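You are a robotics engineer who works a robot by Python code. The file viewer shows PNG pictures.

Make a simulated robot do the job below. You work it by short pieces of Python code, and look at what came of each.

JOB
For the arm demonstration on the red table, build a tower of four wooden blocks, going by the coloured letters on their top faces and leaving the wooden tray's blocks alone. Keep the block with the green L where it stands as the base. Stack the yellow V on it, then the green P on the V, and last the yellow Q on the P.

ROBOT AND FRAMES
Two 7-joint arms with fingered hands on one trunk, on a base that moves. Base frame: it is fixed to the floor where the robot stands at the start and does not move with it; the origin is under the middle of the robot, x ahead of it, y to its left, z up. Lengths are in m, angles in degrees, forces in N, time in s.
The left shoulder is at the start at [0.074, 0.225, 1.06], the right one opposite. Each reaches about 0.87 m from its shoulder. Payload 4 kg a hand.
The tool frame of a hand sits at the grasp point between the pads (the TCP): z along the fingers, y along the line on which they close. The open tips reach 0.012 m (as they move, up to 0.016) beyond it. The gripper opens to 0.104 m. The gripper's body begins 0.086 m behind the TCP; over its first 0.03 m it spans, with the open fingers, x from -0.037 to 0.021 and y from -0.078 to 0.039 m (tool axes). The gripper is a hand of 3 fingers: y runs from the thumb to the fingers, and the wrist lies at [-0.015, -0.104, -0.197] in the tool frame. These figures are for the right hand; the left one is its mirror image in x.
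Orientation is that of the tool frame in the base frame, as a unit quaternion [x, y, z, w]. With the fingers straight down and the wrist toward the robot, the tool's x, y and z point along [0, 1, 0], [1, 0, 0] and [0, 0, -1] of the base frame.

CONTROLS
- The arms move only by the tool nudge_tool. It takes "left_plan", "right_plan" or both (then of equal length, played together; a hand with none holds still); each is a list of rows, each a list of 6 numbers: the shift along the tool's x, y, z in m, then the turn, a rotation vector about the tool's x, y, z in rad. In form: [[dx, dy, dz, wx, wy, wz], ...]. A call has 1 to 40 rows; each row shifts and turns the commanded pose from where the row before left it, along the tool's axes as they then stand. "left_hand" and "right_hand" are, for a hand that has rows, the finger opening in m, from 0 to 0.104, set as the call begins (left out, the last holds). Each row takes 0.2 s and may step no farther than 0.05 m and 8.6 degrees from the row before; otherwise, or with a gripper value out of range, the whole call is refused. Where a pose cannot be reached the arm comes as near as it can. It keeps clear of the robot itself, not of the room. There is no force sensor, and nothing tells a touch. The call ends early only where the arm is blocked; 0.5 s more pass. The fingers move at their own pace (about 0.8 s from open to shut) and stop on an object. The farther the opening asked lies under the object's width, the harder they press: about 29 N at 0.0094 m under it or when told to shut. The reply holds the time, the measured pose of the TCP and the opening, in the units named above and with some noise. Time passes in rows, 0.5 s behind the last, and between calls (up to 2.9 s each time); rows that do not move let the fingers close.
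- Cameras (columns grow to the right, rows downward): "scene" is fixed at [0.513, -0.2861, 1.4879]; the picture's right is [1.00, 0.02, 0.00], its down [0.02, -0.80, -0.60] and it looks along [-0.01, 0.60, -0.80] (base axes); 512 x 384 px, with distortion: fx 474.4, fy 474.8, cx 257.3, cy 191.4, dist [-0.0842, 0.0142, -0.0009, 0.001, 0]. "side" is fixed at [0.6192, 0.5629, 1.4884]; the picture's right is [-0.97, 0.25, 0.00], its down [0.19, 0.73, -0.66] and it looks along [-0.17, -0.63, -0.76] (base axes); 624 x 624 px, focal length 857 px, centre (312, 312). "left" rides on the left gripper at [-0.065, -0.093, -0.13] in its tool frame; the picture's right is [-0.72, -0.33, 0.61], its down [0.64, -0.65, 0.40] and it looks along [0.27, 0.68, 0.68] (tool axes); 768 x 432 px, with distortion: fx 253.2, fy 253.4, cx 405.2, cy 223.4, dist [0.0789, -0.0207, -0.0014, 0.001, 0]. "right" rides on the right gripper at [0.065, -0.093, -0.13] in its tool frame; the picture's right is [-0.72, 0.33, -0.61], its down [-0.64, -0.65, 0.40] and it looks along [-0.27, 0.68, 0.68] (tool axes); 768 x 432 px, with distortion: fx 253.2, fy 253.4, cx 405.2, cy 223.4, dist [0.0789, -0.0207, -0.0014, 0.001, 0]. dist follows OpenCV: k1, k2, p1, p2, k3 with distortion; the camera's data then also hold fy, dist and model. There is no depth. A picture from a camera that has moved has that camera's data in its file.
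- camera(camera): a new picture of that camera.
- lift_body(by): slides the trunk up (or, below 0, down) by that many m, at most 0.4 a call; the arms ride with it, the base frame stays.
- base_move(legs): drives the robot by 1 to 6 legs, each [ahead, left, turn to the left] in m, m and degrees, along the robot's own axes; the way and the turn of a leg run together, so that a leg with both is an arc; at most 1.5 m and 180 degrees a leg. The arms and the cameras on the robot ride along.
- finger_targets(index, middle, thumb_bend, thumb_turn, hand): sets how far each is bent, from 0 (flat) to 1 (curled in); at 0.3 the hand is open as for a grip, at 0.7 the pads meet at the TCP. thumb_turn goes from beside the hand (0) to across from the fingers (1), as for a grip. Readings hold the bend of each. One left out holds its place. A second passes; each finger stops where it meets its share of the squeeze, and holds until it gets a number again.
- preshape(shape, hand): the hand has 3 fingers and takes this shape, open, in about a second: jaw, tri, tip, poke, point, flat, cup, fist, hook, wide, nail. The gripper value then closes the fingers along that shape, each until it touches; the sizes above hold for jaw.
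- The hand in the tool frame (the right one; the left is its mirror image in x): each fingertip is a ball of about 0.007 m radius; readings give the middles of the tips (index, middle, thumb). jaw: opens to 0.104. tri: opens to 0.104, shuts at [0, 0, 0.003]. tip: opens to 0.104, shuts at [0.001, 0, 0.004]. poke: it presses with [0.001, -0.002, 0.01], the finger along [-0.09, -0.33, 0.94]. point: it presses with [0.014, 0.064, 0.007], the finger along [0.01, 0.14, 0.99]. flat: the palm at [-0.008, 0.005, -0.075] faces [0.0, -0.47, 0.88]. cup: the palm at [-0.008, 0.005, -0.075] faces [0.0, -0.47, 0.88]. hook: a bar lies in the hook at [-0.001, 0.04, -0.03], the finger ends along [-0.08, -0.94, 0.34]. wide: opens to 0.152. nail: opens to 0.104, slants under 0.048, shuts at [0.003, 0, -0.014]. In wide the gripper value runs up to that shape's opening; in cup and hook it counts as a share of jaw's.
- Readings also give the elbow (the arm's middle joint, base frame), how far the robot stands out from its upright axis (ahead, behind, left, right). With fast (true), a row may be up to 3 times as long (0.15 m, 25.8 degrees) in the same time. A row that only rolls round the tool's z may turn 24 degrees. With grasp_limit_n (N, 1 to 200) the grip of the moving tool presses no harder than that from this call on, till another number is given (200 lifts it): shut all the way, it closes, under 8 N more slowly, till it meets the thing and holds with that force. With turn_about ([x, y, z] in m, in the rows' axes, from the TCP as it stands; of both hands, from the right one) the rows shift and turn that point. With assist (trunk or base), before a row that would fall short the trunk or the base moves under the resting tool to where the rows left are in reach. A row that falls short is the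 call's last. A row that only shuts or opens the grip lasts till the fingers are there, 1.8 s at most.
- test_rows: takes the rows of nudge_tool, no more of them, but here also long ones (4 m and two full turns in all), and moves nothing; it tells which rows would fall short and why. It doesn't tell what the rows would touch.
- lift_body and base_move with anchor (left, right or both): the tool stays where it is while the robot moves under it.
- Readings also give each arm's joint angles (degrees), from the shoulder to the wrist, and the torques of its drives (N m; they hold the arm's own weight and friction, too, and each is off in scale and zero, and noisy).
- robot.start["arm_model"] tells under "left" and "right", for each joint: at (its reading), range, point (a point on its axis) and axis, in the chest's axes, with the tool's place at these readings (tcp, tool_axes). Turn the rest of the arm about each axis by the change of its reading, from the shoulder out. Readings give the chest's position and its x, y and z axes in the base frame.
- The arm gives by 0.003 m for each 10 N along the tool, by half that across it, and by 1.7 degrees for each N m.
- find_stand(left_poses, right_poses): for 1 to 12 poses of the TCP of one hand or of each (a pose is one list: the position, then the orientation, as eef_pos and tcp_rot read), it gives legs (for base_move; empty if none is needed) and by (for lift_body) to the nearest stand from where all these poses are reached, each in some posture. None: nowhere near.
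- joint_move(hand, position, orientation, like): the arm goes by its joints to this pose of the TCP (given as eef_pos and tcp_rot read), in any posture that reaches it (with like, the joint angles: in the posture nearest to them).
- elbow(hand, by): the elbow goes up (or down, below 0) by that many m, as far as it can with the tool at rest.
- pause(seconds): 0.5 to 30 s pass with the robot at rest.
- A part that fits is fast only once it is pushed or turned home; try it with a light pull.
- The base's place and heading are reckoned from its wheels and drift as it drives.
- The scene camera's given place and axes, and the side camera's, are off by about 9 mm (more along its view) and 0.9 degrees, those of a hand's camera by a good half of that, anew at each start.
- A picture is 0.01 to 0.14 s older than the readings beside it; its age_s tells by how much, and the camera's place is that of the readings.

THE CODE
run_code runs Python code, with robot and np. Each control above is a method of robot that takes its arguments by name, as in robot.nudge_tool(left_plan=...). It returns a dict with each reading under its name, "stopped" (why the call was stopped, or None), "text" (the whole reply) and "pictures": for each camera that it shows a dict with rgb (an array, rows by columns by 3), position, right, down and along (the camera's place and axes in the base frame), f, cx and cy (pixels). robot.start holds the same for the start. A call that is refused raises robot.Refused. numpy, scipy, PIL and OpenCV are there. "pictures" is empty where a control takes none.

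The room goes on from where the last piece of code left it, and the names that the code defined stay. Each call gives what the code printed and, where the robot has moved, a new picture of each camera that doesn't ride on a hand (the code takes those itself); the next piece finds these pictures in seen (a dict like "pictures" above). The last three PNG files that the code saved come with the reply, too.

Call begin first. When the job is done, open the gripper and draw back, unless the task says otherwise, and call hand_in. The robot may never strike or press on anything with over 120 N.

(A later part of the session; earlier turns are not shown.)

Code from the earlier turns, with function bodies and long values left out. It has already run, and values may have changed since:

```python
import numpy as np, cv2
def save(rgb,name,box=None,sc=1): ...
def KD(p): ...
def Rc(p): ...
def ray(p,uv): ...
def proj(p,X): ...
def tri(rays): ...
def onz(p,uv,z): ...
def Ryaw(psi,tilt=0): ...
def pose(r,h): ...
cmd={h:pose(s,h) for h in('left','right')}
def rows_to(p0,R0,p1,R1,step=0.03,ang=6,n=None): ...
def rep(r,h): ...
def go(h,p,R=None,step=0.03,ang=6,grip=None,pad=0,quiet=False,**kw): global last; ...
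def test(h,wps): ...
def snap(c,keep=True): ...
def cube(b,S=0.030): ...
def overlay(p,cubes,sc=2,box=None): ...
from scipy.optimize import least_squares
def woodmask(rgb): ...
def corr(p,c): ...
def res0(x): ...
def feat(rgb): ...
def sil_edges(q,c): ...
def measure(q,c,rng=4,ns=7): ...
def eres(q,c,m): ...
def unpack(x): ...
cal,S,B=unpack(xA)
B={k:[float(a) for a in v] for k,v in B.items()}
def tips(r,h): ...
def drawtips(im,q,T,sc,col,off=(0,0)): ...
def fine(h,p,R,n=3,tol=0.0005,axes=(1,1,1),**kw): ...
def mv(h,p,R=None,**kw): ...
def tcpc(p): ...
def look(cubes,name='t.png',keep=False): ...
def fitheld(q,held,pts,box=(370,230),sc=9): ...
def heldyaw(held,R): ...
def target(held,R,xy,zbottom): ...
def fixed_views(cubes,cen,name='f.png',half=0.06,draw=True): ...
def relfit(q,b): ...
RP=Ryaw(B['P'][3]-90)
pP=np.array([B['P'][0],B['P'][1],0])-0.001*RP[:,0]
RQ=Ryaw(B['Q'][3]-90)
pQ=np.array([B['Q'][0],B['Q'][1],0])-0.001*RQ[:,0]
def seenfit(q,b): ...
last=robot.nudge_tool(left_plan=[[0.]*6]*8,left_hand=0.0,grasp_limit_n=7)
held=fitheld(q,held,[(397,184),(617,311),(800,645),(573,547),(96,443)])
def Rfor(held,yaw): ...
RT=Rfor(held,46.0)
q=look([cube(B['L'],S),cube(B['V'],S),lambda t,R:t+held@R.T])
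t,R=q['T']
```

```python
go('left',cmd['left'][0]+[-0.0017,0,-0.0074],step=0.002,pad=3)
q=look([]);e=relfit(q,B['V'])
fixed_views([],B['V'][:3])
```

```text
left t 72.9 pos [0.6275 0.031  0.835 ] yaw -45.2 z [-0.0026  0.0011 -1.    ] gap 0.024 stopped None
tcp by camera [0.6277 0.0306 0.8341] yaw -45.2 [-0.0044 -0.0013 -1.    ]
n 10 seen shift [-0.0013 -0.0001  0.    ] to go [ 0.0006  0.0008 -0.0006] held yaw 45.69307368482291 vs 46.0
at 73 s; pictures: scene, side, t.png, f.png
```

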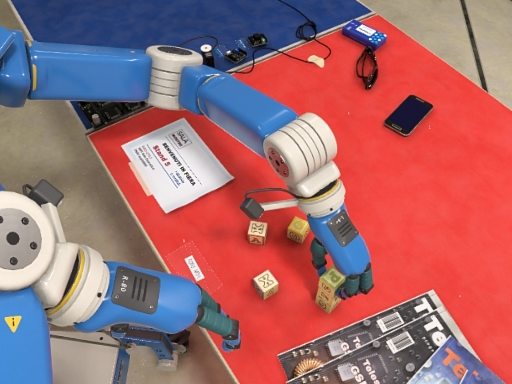

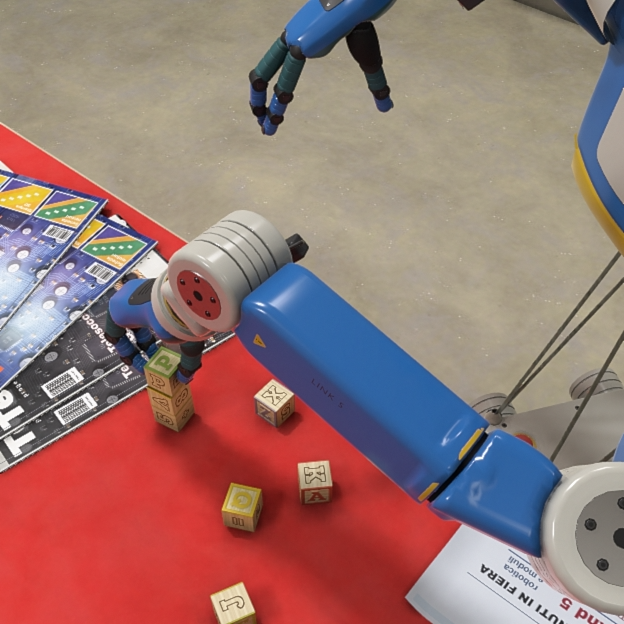

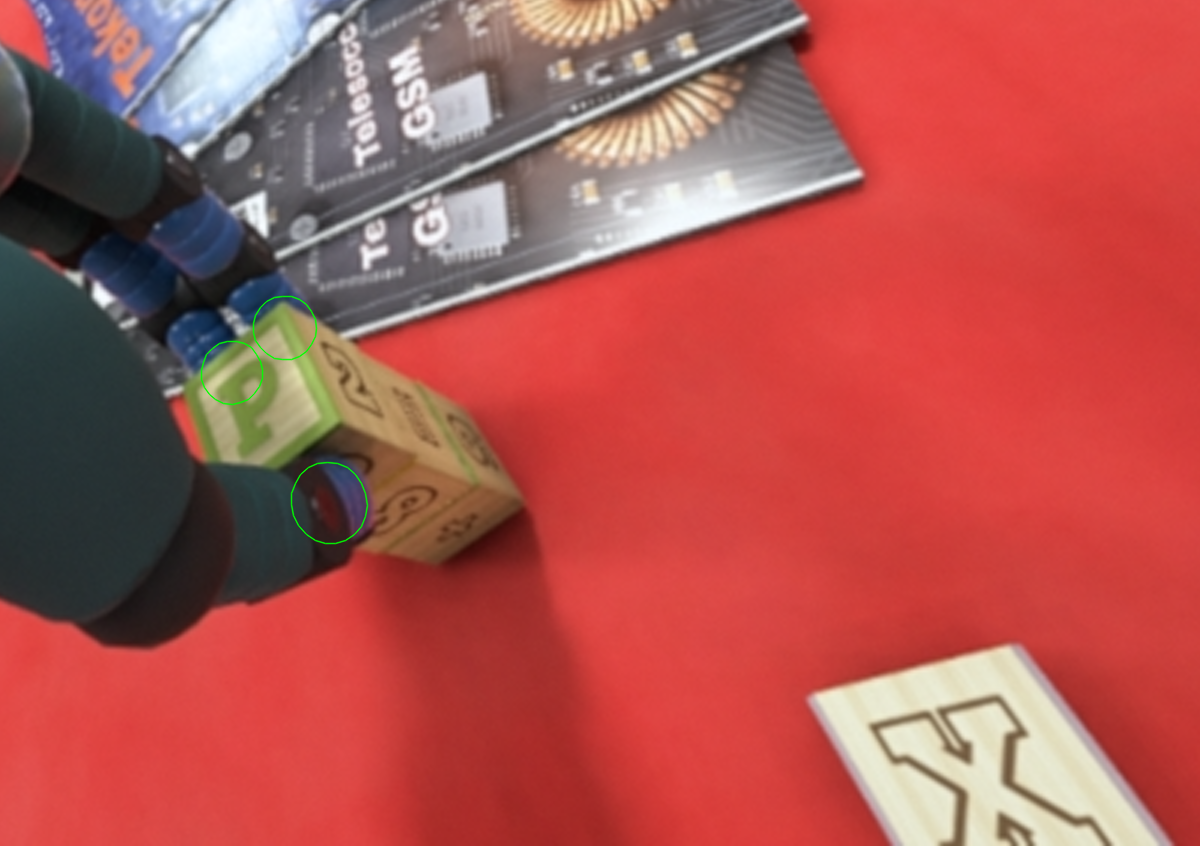

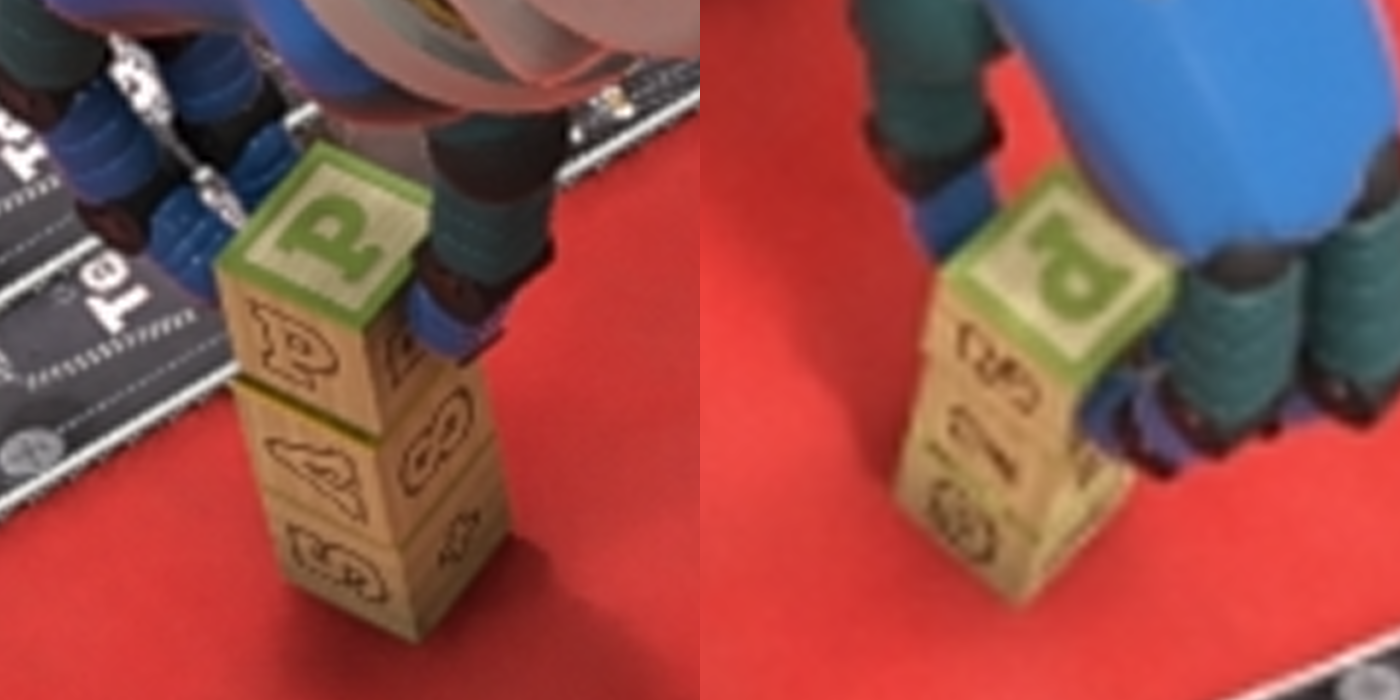

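```python
go('left',cmd['left'][0]+[0.0006,0.0003,-0.0014],step=0.0008,pad=3)
q=look([]);e=relfit(q,B['V'])
fixed_views([],B['V'][:3])
```

```text
left t 74.0 pos [0.6283 0.032  0.8335] yaw -45.2 z [-0.0026  0.0011 -1.    ] gap 0.024 stopped None
tcp by camera [0.628  0.0304 0.8334] yaw -45.1 [-0.0037  0.0004 -1.    ]
n 8 seen shift [-0.0009 -0.0011 -0.    ] to go [0.0007 0.     0.0001] held yaw 45.802662661060126 vs 46.0
at 74 s; pictures: scene, side, t.png, f.png
```

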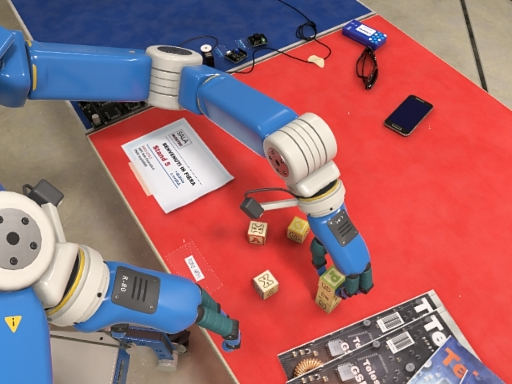

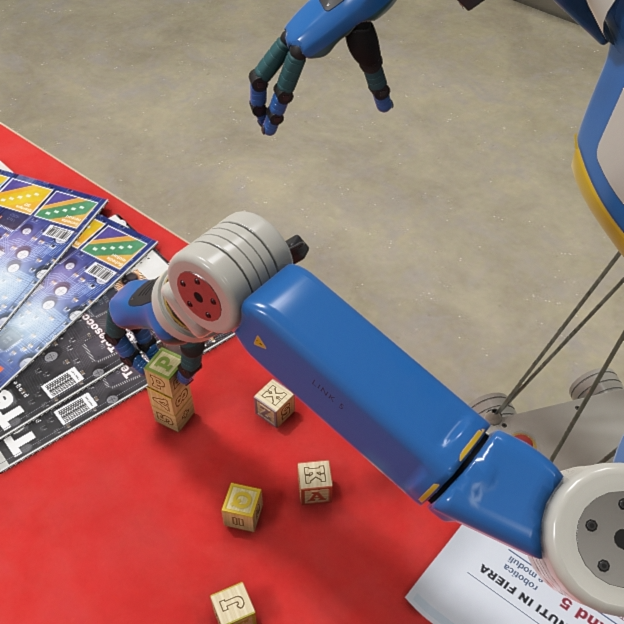

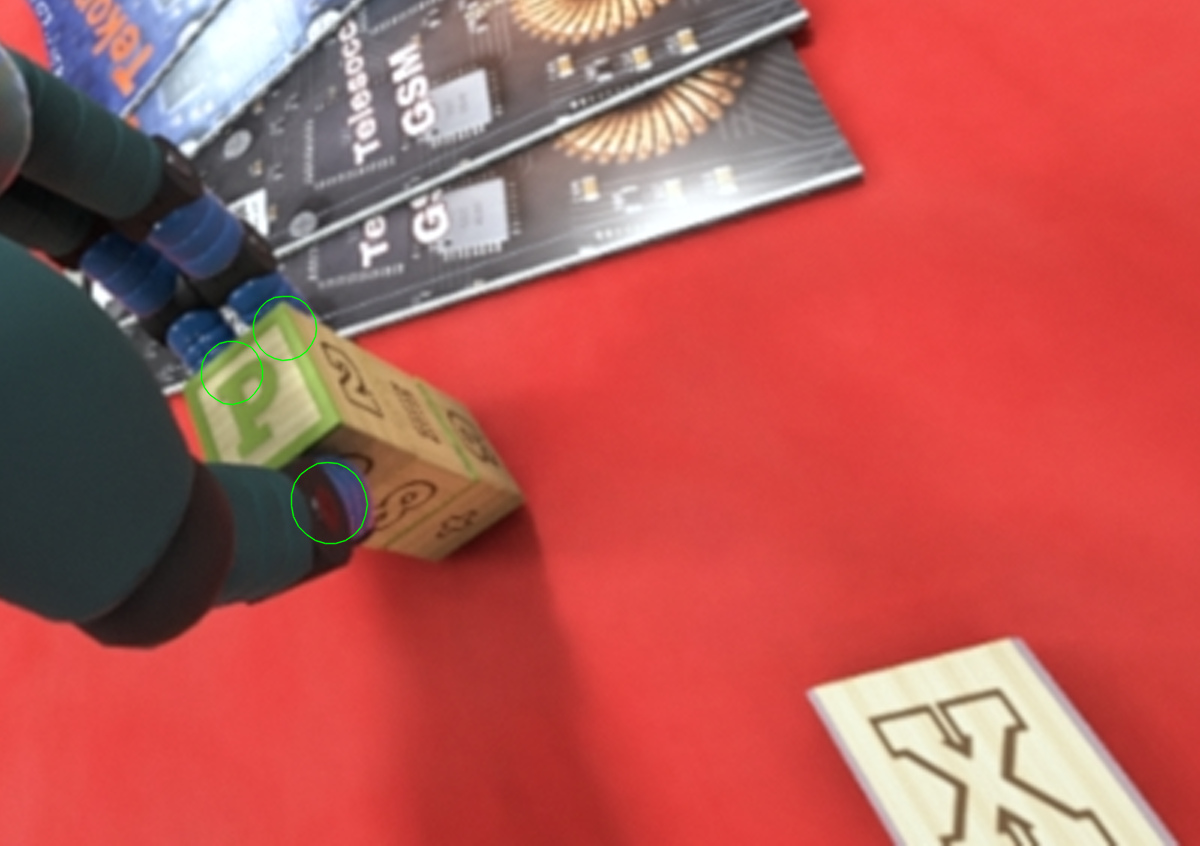

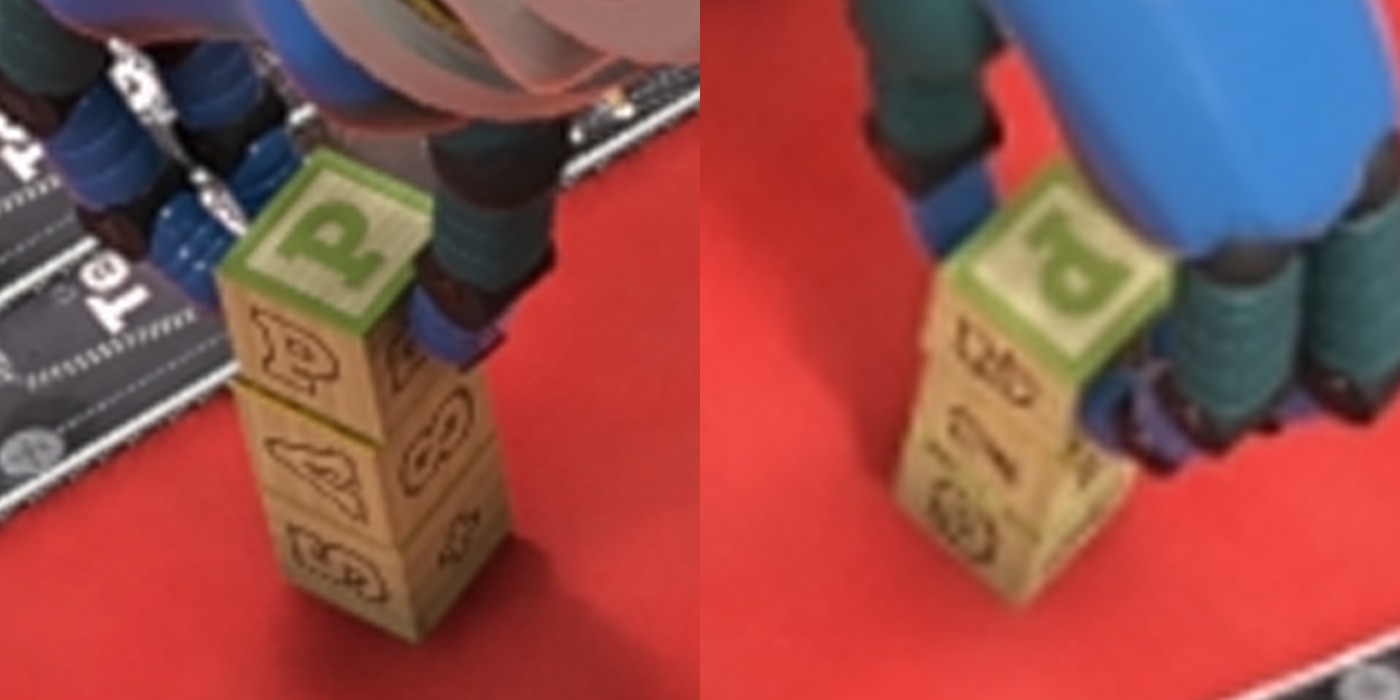

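```python
go('left',cmd['left'][0]+[0.0002,0.0002,-0.0006],pad=2)
last=robot.nudge_tool(left_plan=[[0.]*6]*3,left_hand=0.036);rep(last,'left')
last=robot.nudge_tool(left_plan=[[0.]*6]*3,left_hand=0.056);rep(last,'left')
go('left',cmd['left'][0]+[0,0,0.06],step=0.008,pad=2)
B['P']=[B['L'][0]-0.0004,B['L'][1]-0.0002,B['L'][2]+2*S,45.8]
q=look([cube(B[k],S) for k in 'LVP'],'t0.png')
go('left',pQ+[0,0,0.885],RQ,step=0.02)
go('left',pQ+[0,0,0.805],RQ,step=0.012,pad=3,grip=0.052)
q=look([cube(b,S) for b in B.values()]);h=seenfit(q,B['Q'])
fixed_views([],B['V'][:3])
```

```text
left t 74.7 pos [0.629  0.0322 0.8332] yaw -45.2 z [-0.0026  0.0011 -1.    ] gap 0.024 stopped None
left t 76.1 pos [0.629  0.0322 0.8332] yaw -45.2 z [-0.0026  0.0011 -1.    ] gap 0.0343 stopped None
left t 77.3 pos [0.629  0.0322 0.8332] yaw -45.2 z [-0.0026  0.0011 -1.    ] gap 0.0534 stopped None
left t 79.4 pos [0.63   0.0344 0.8929] yaw -45.2 z [-0.0026  0.0011 -1.    ] gap 0.0534 stopped None
tcp by camera [0.6283 0.0325 0.8941] yaw -45.1 [-0.0024  0.0022 -1.    ]
left t 81.3 pos [0.5839 0.1631 0.8867] yaw -29.0 z [ 0.0038 -0.0024 -1.    ] gap 0.0534 stopped None
left t 83.4 pos [0.5836 0.1621 0.8063] yaw -28.6 z [-0.0007 -0.0027 -1.    ] gap 0.0525 stopped None
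tcp by camera [0.5845 0.1623 0.8065] yaw -28.4 [ 0.0009 -0.0044 -1.    ]
35 [ 0.0001  0.0007 -0.0005] block in tool [ 0.0006 -0.0002  0.0388]
at 83 s; pictures: scene, side, t0.png, t.png, f.png
```

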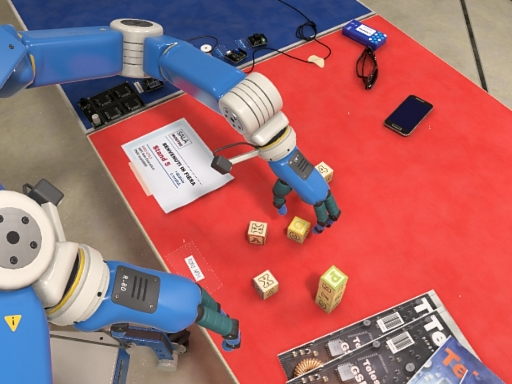

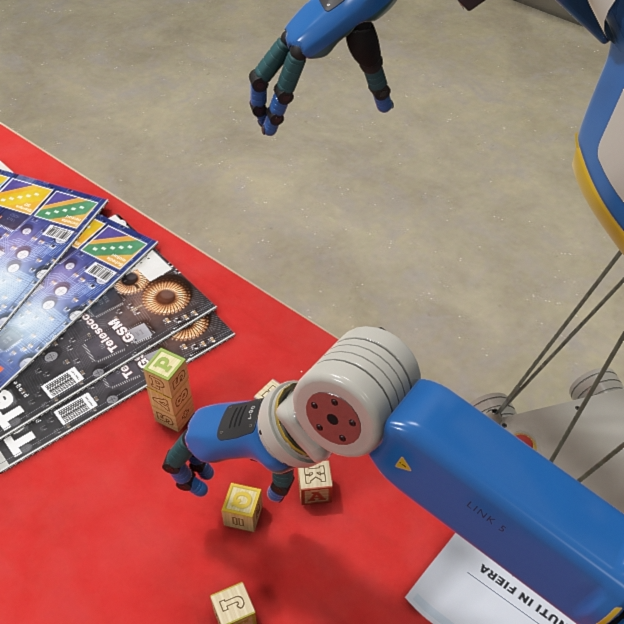

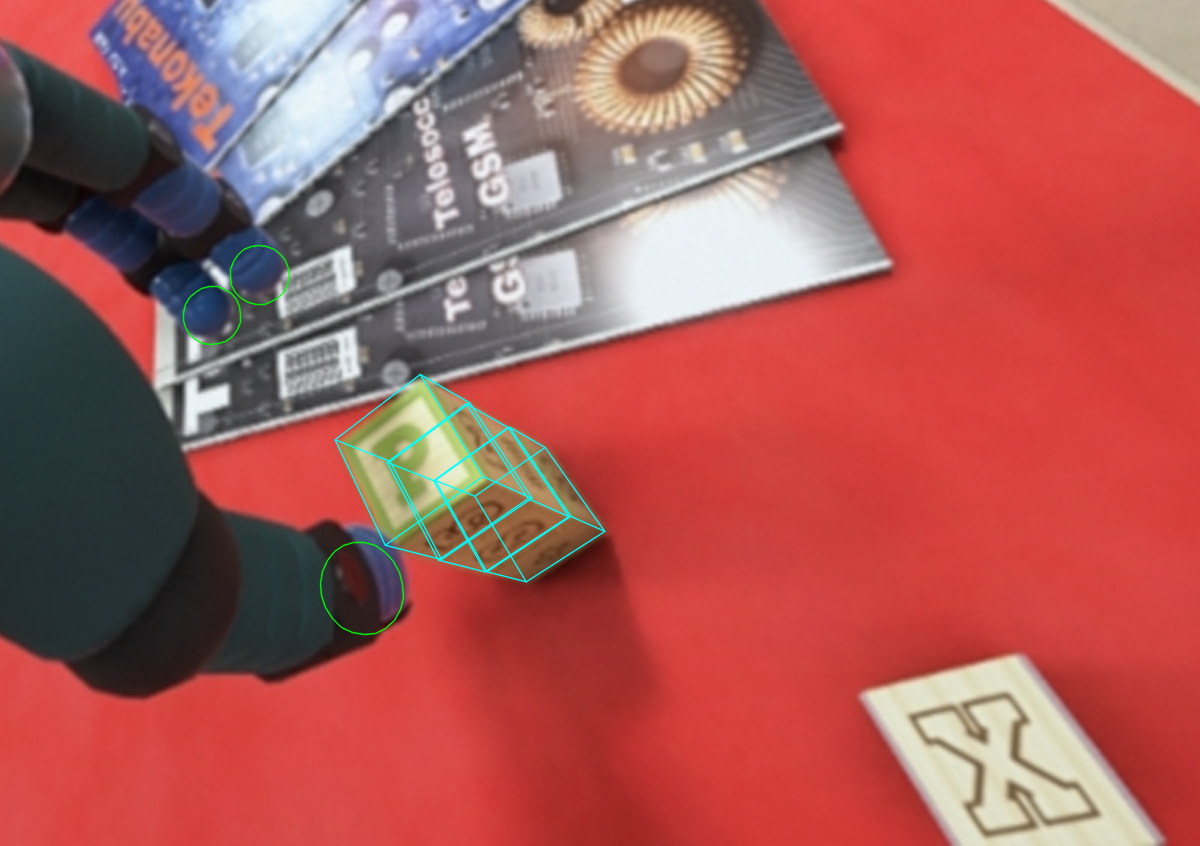

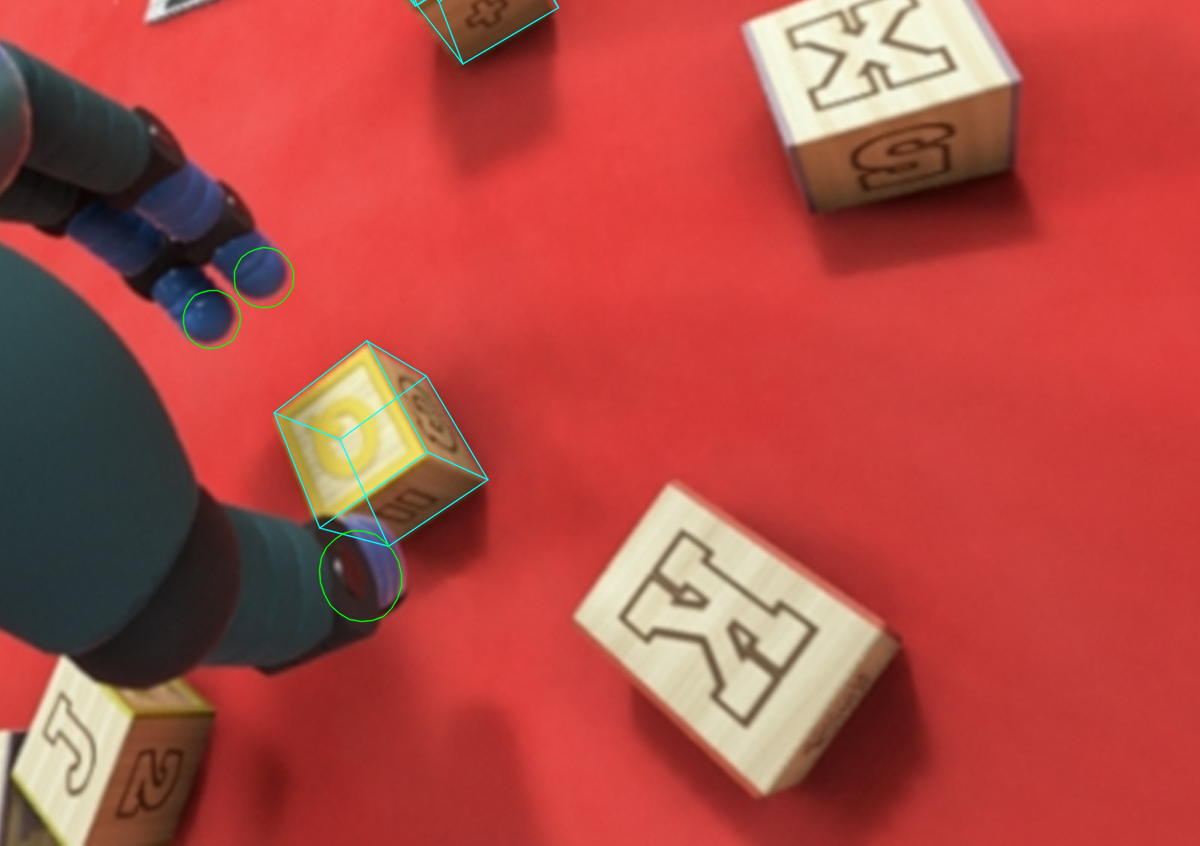

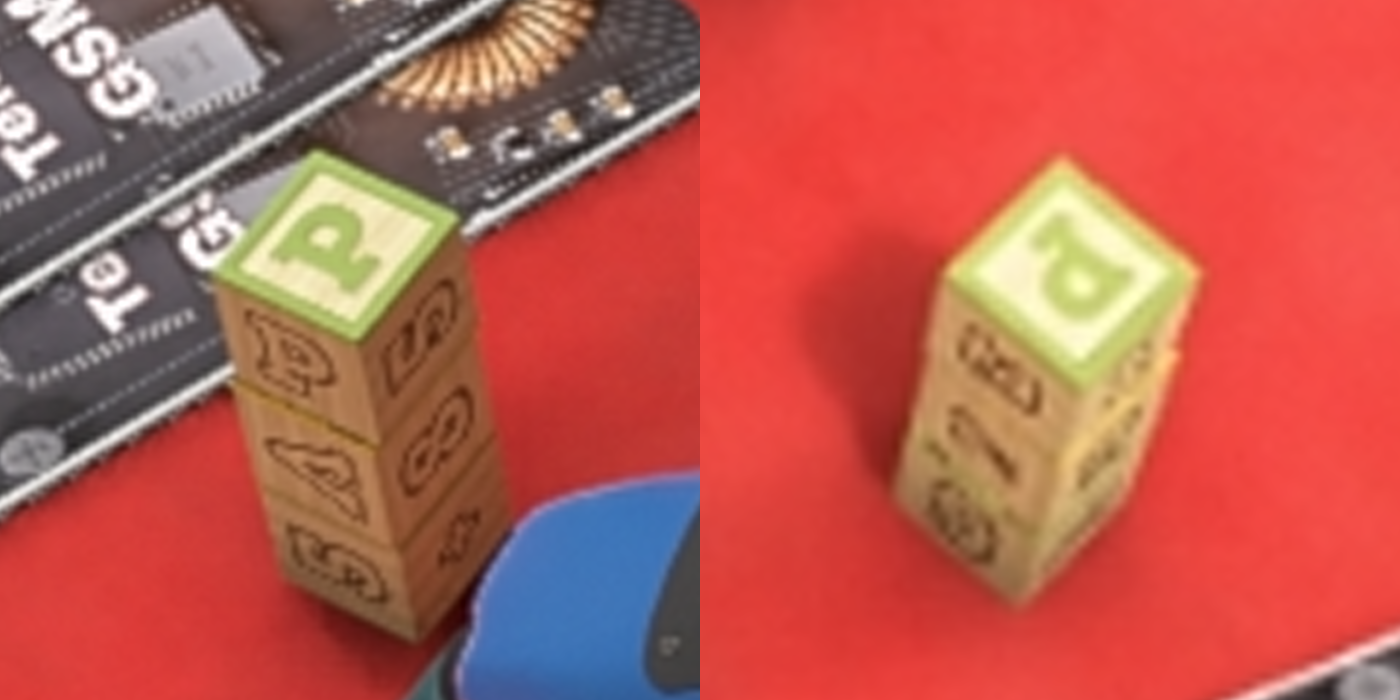

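```python
go('left',pQ+[0,0,0.785],RQ,step=0.005,pad=1)
go('left',pQ+[0,0,0.7712],RQ,step=0.004,pad=3)
q=look([cube(b,S) for b in B.values()],'t0.png');held=seenfit(q,B['Q'])
assert np.linalg.norm(held.mean(0)-[0.001,0,0.005])<0.003
last=robot.nudge_tool(left_plan=[[0.]*6]*8,left_hand=0.0,grasp_limit_n=7);rep(last,'left');print(last['left_fingertips'],last['left_bend'])
assert 0.022<last['left_finger_gap']<0.032
go('left',cmd['left'][0]+[0,0,0.012],step=0.004,quiet=True)
go('left',cmd['left'][0]+[0,0,0.105],step=0.012,pad=2);print(last['left_fingertips'])
q=look([lambda t,R:t+held@R.T])
save(q['rgb'],'z.png',(370,230,470,330),9)
```

```text
left t 84.9 pos [0.586  0.1615 0.786 ] yaw -28.6 z [ 0.0013 -0.0062 -1.    ] gap 0.0525 stopped None
left t 86.4 pos [0.5848 0.1604 0.7726] yaw -28.7 z [ 0.0013 -0.0062 -1.    ] gap 0.0525 stopped None
tcp by camera [0.5853 0.1607 0.7727] yaw -28.6 [ 0.0013 -0.0053 -1.    ]
30 [ 0.0011 -0.0002 -0.0013] block in tool [ 0.0011 -0.0003  0.0058]
left t 89.2 pos [0.5848 0.1604 0.7726] yaw -28.5 z [ 0.0003 -0.0045 -1.    ] gap 0.0244 stopped None
[[-0.0068, 0.0178, 0.0039], [0.0109, 0.0177, 0.0038], [-0.0002, -0.0218, 0.0023]] [0.61, 0.61, 0.59, 1.0]
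left t 92.6 pos [0.5855 0.1603 0.8906] yaw -28.5 z [ 0.0003 -0.0045 -1.    ] gap 0.0244 stopped None
[[-0.0068, 0.0178, 0.0039], [0.0109, 0.0177, 0.0038], [-0.0017, -0.0219, 0.0028]]
tcp by camera [0.5848 0.1618 0.89  ] yaw -28.4 [ 0.0018 -0.0062 -1.    ]
at 93 s; pictures: scene, side, t0.png, t.png, z.png
```

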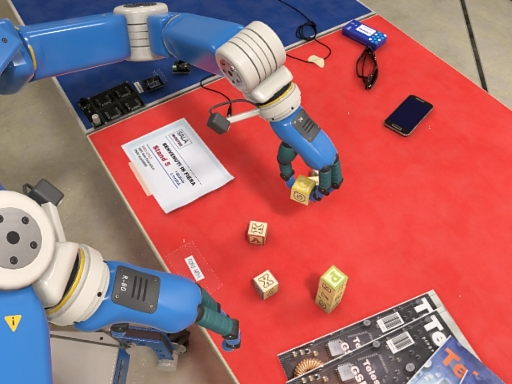

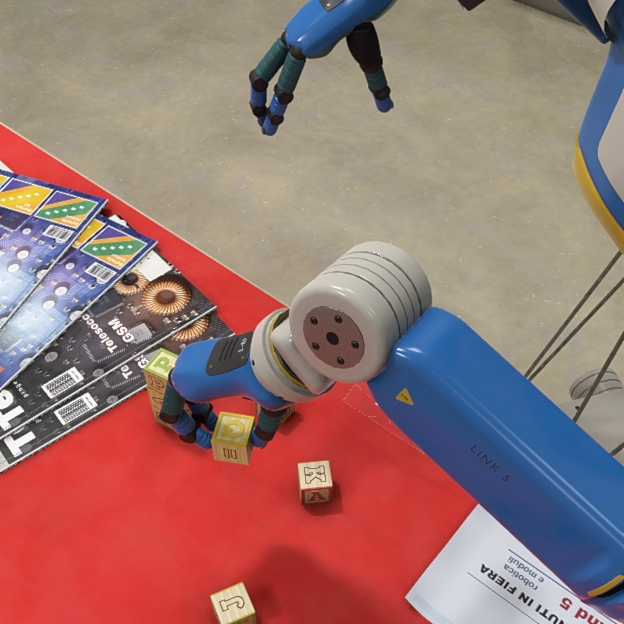

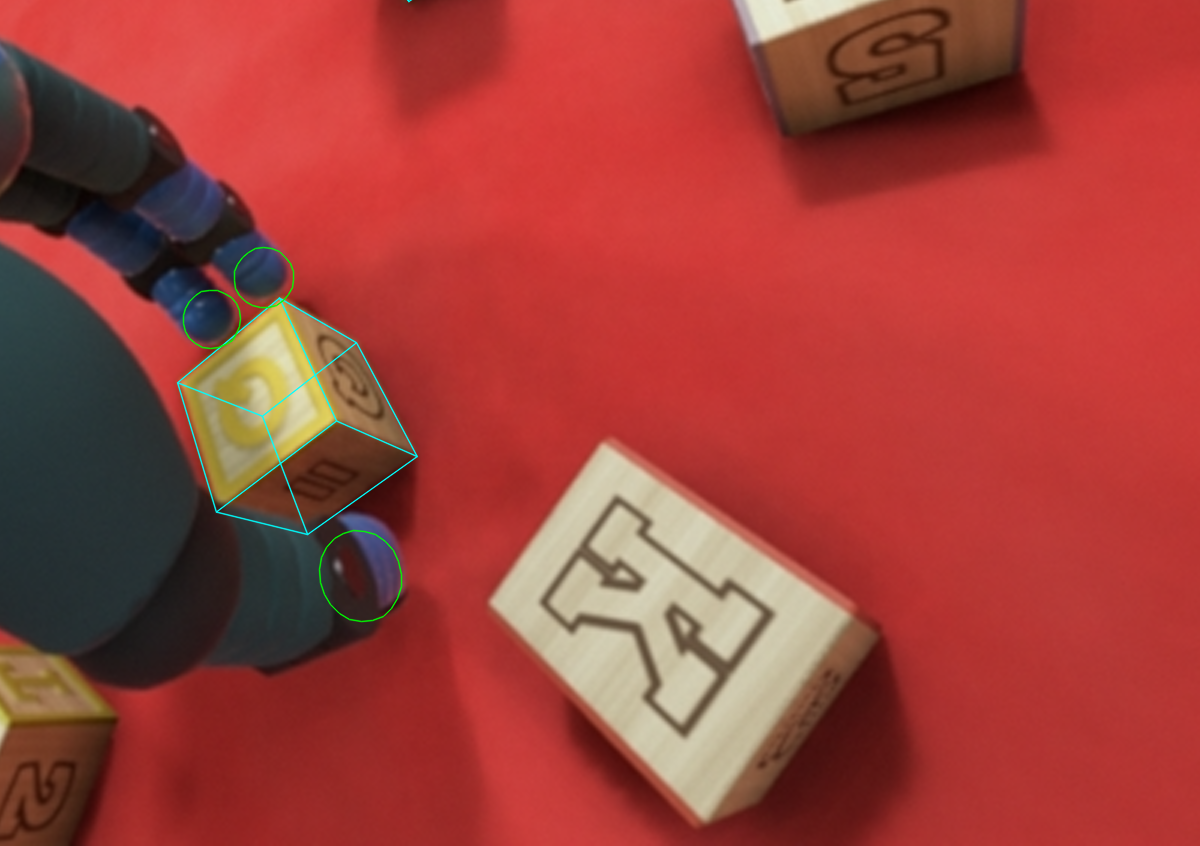

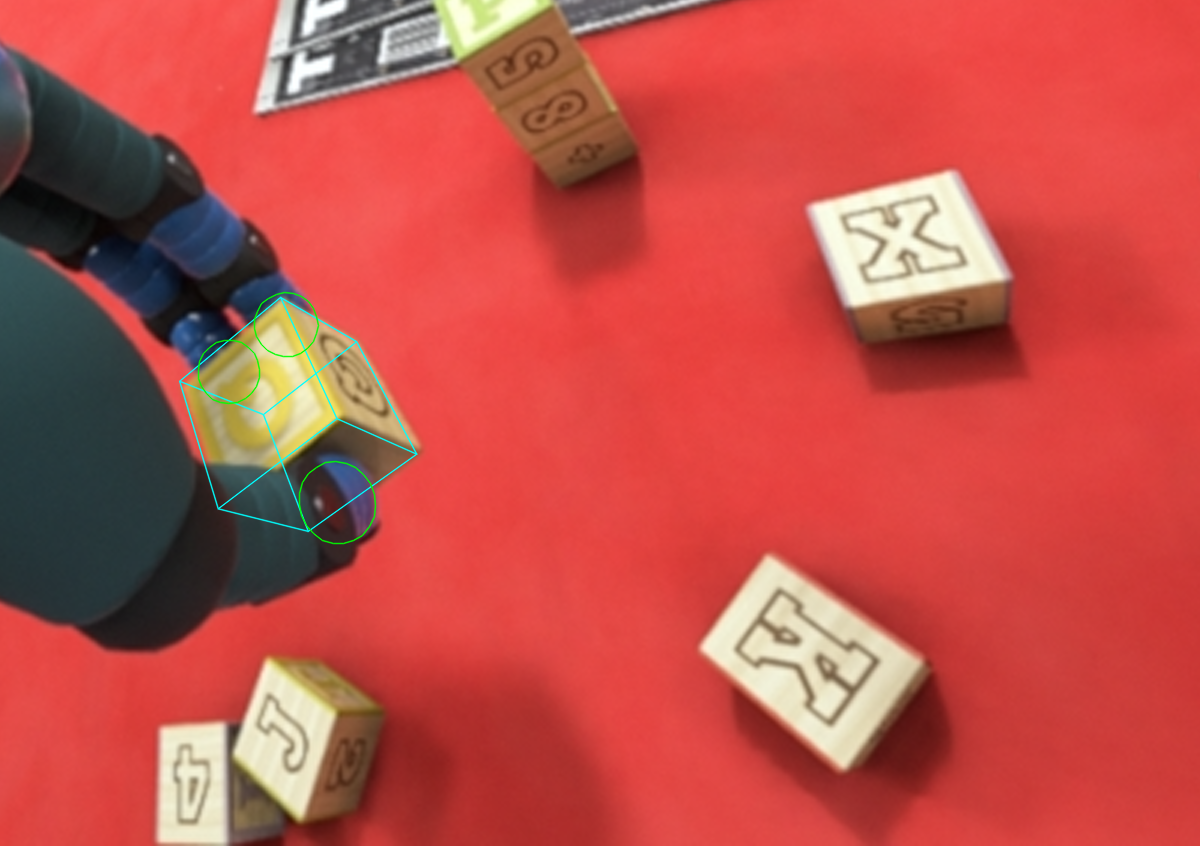

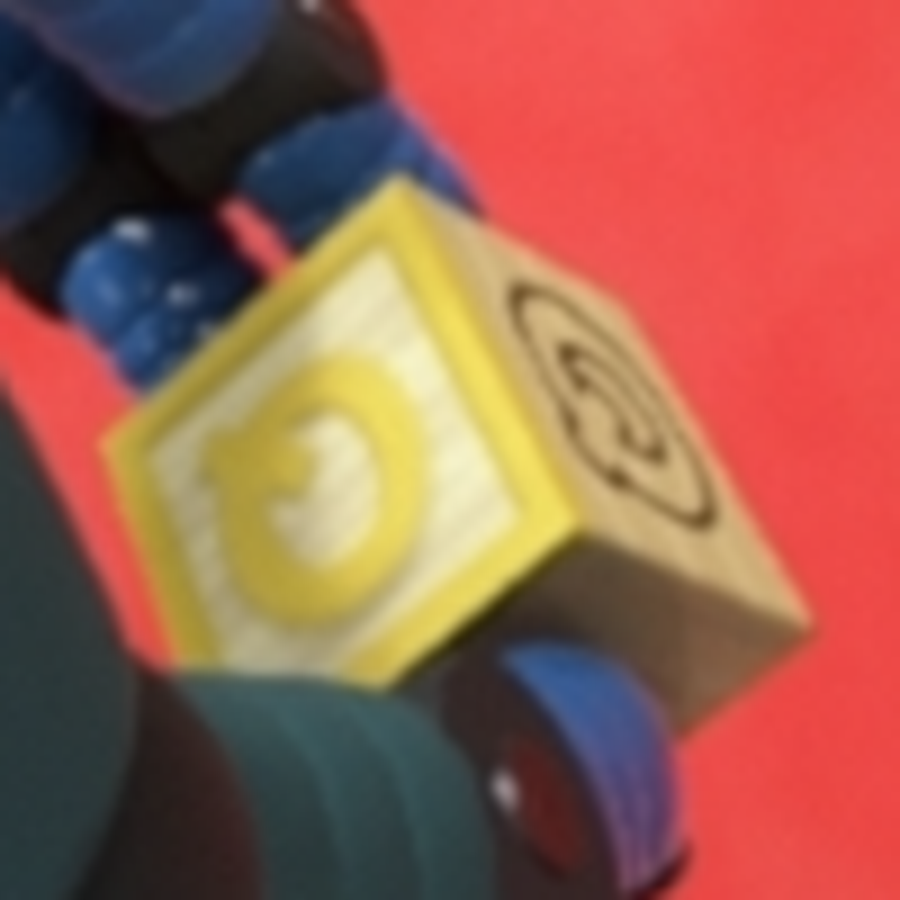

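```python
held=fitheld(q,held,[(400,173),(621,303),(816,626),(582,526),(100,445)]);print(held.mean(0))
RT=Rfor(held,45.9)
go('left',target(held,RT,B['P'],B['P'][2]+0.028),RT,step=0.015,ang=4,pad=2)
go('left',target(held,RT,B['P'],B['P'][2]+0.006),RT,step=0.004,pad=3)
cs=[cube(B[k],S) for k in 'LVP']
q=look(cs+[lambda t,R:t+held@R.T]);e=relfit(q,B['P']);relfit(q,B['V']);relfit(q,B['L'])
t,R=q['T'];fixed_views(cs+[t+held@R.T],B['P'][:3],half=0.07)
```

```text
[2, 6, 5, 1, 3] [-0.0007 -0.0005  0.0005] [-0.6162 -0.1824 -2.5696] [-0.6  0.1  0.1 -0.   0.3  0.3  0.2 -0.  -0.2 -0.5]
[ 0.0003 -0.0008  0.0064]
left t 95.3 pos [0.6302 0.0293 0.8924] yaw -46.8 z [ 0.0052 -0.0022 -1.    ] gap 0.0243 stopped None
left t 97.1 pos [0.6295 0.0315 0.8724] yaw -46.7 z [ 0.0052 -0.0022 -1.    ] gap 0.0235 stopped None
tcp by camera [0.6286 0.0321 0.8723] yaw -46.8 [ 0.0031 -0.0029 -1.    ]
n 10 seen shift [-0.0017  0.0008  0.    ] to go [-0.001   0.0005 -0.0094] held yaw 45.75423224357854 vs 45.8
n 14 seen shift [-0.0019  0.0004 -0.    ] to go [-0.0003  0.0005 -0.0389] held yaw 45.75423224357854 vs 46.0
n 28 seen shift [-0.0017  0.0001 -0.0001] to go [-0.0006 -0.     -0.0684] held yaw 45.75423224357854 vs 46.013925458115466
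at 97 s; pictures: scene, side, t.png, f.png
```

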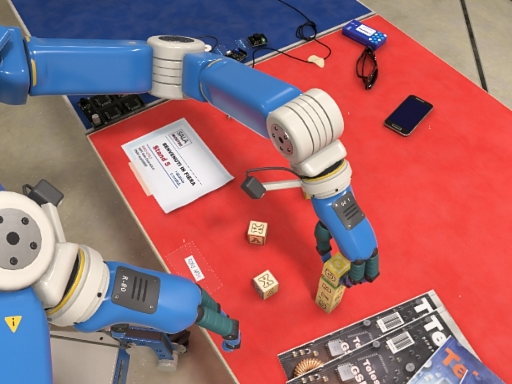

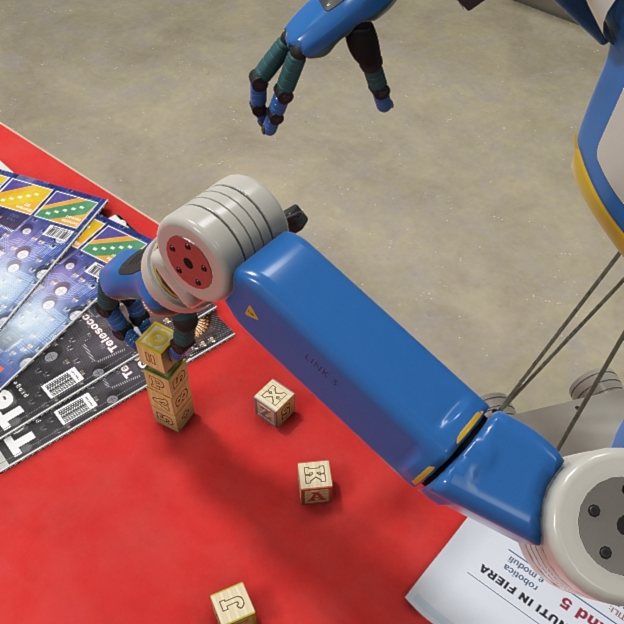

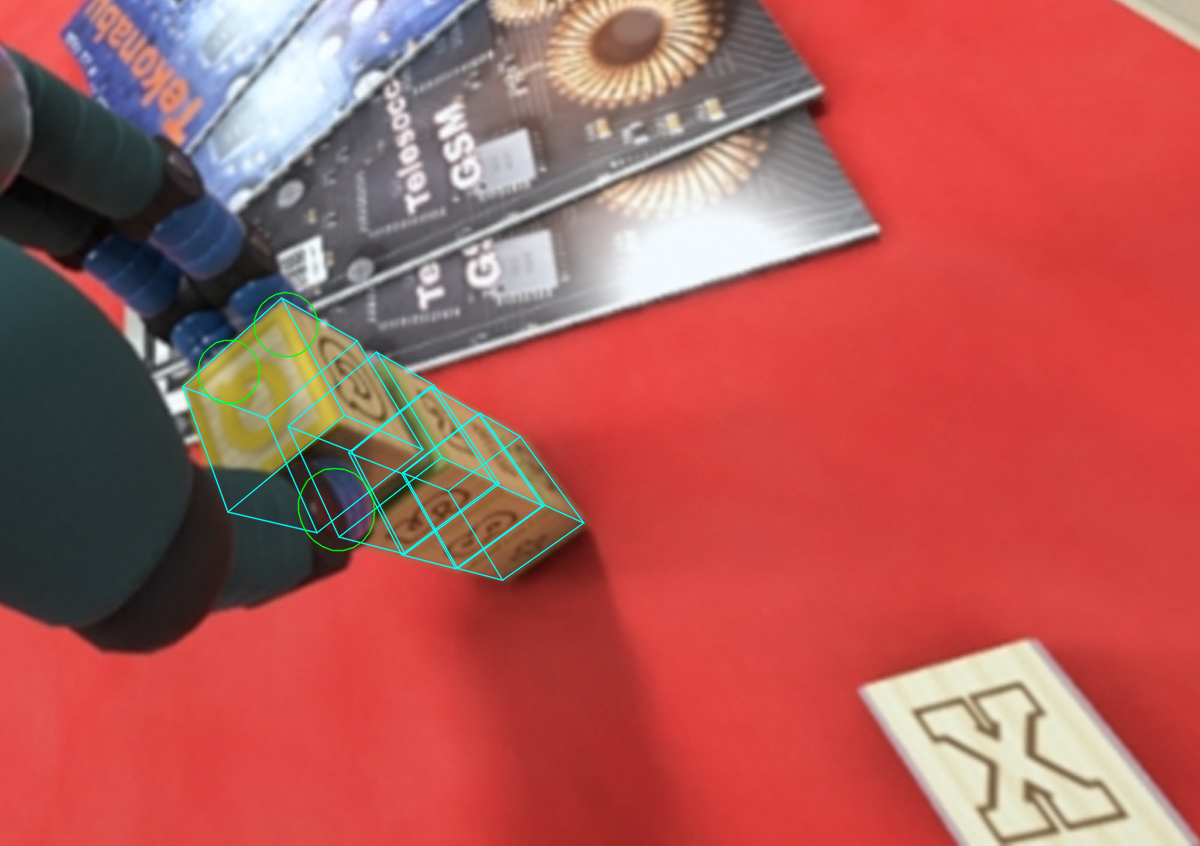

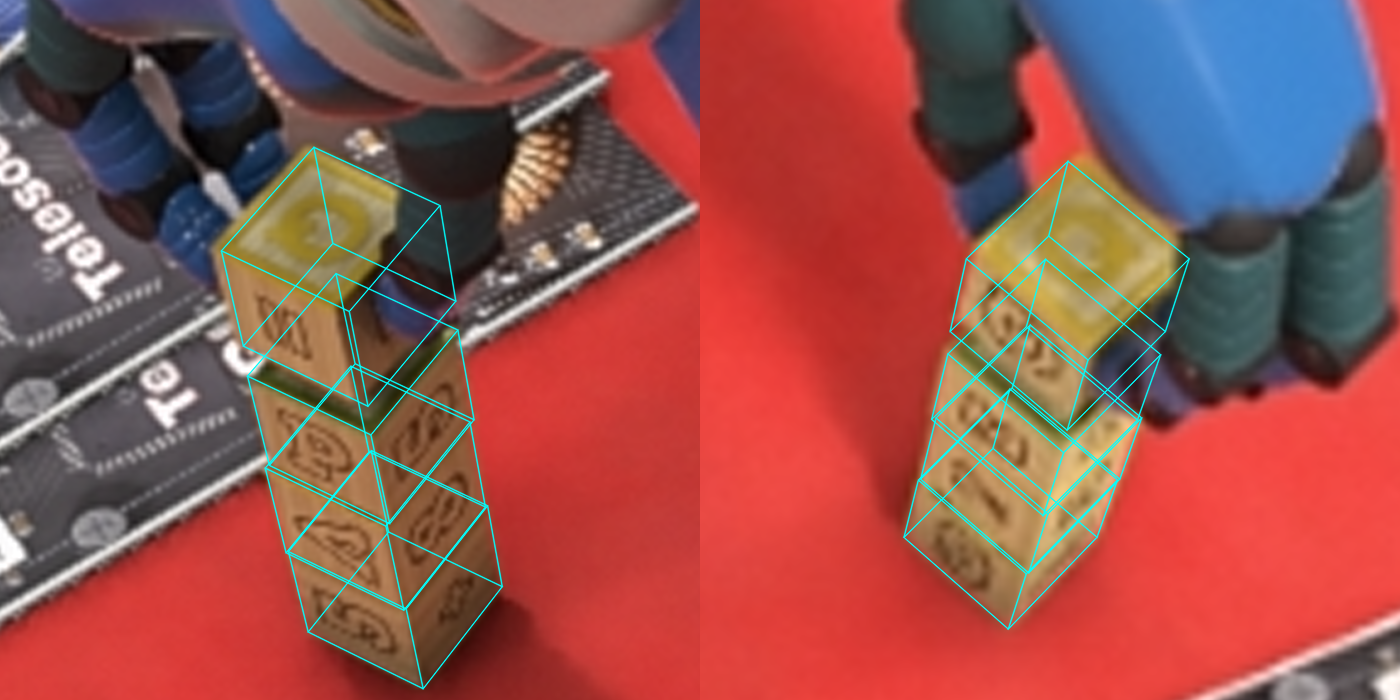

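```python
go('left',cmd['left'][0]+[-0.0005,0.0003,-0.0068],step=0.002,pad=3)
q=look([]);e=relfit(q,B['P']);relfit(q,B['L'])
fixed_views([],B['P'][:3],half=0.07)
```

```text
left t 98.6 pos [0.6303 0.032  0.8649] yaw -46.8 z [ 0.0052 -0.0022 -1.    ] gap 0.0238 stopped None
tcp by camera [0.6293 0.0318 0.8654] yaw -46.7 [ 0.0043 -0.0014 -1.    ]
n 8 seen shift [-0.0018  0.0002 -0.0002] to go [-0.0018  0.0002 -0.0027] held yaw 45.877857463268896 vs 45.8
n 28 seen shift [ 0.0001 -0.0004 -0.    ] to go [ 0.0005 -0.0003 -0.0615] held yaw 45.877857463268896 vs 46.013925458115466
at 99 s; pictures: scene, side, t.png, f.png
```

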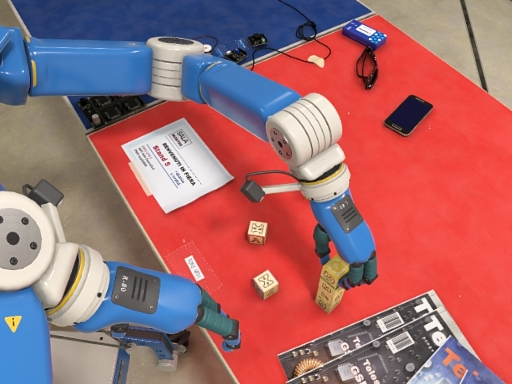

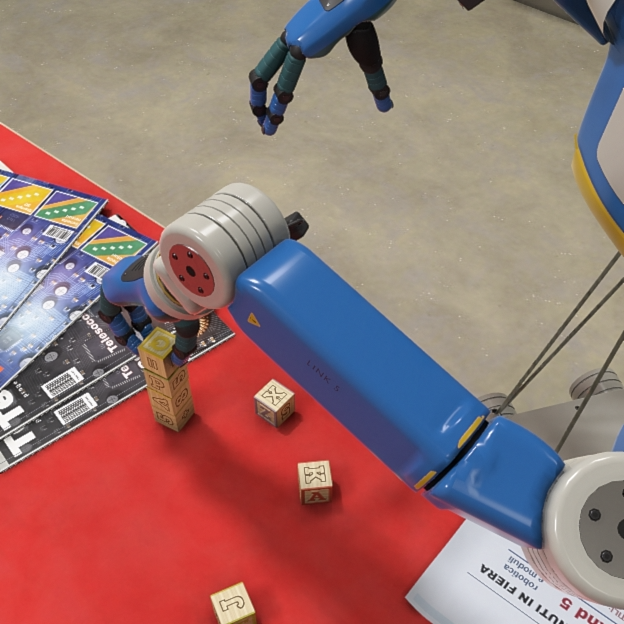

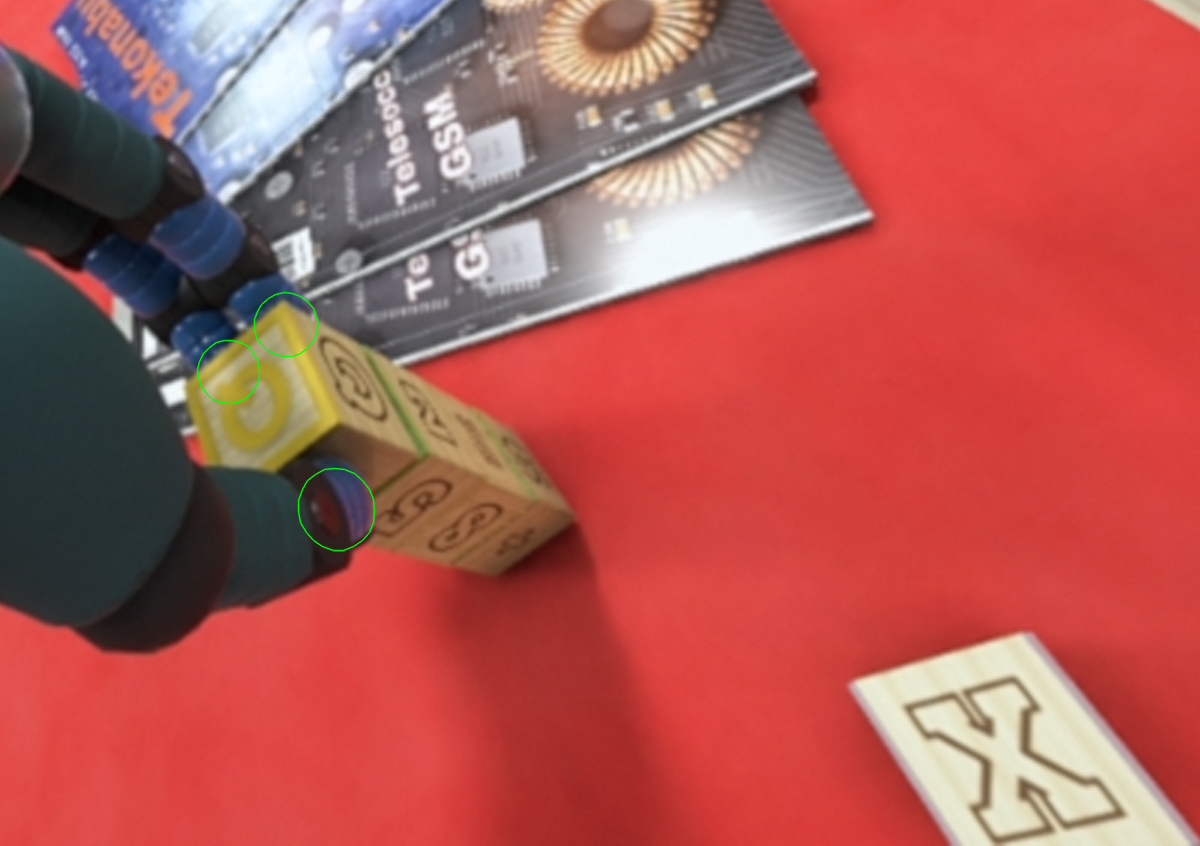

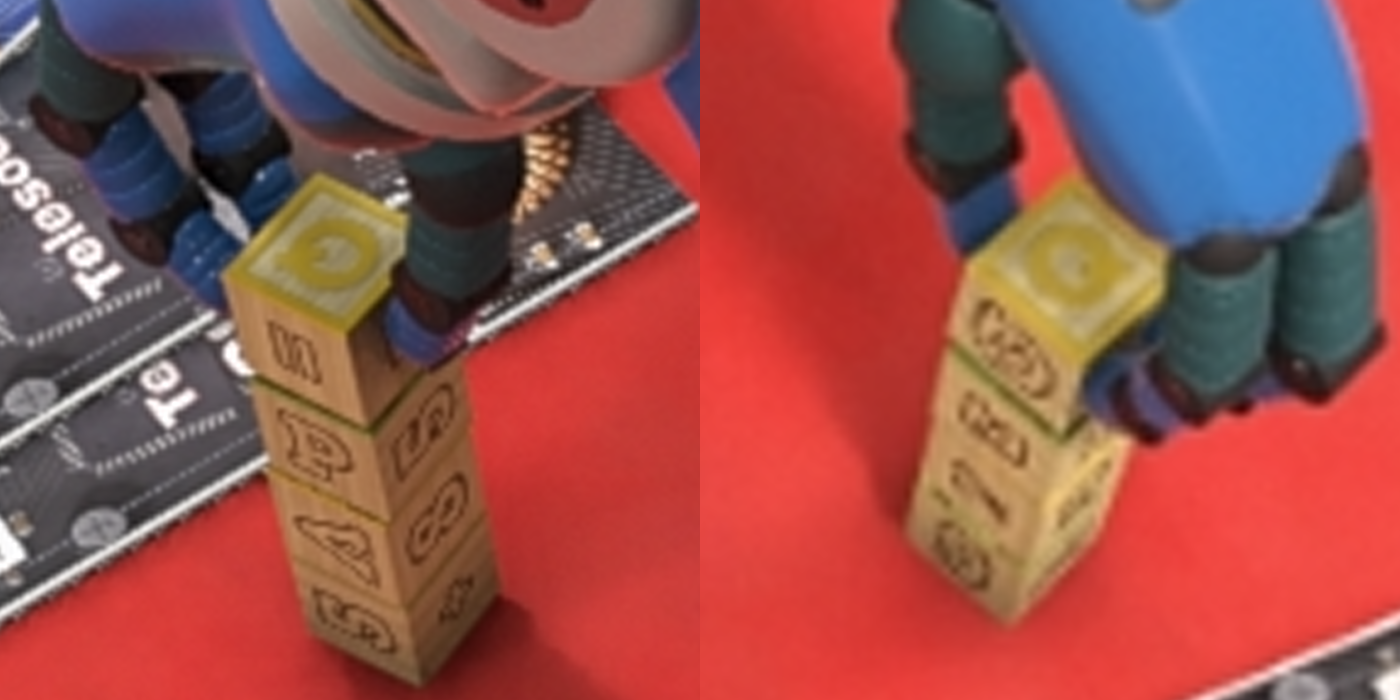

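```python
go('left',cmd['left'][0]+[-0.0002,0,-0.0026],step=0.0008,pad=3)
q=look([]);e=relfit(q,B['P'])
fixed_views([],B['P'][:3],half=0.07)
```

```text
left t 100.1 pos [0.6285 0.0323 0.8612] yaw -46.7 z [ 0.0052 -0.0022 -1.    ] gap 0.0239 stopped None
tcp by camera [0.6294 0.0324 0.8621] yaw -46.8 [ 0.0045 -0.002  -1.    ]
n 6 seen shift [-0.0023  0.0007 -0.0002] to go [-0.0024  0.      0.0006] held yaw 45.81382241447925 vs 45.8
at 100 s; pictures: scene, side, t.png, f.png
```

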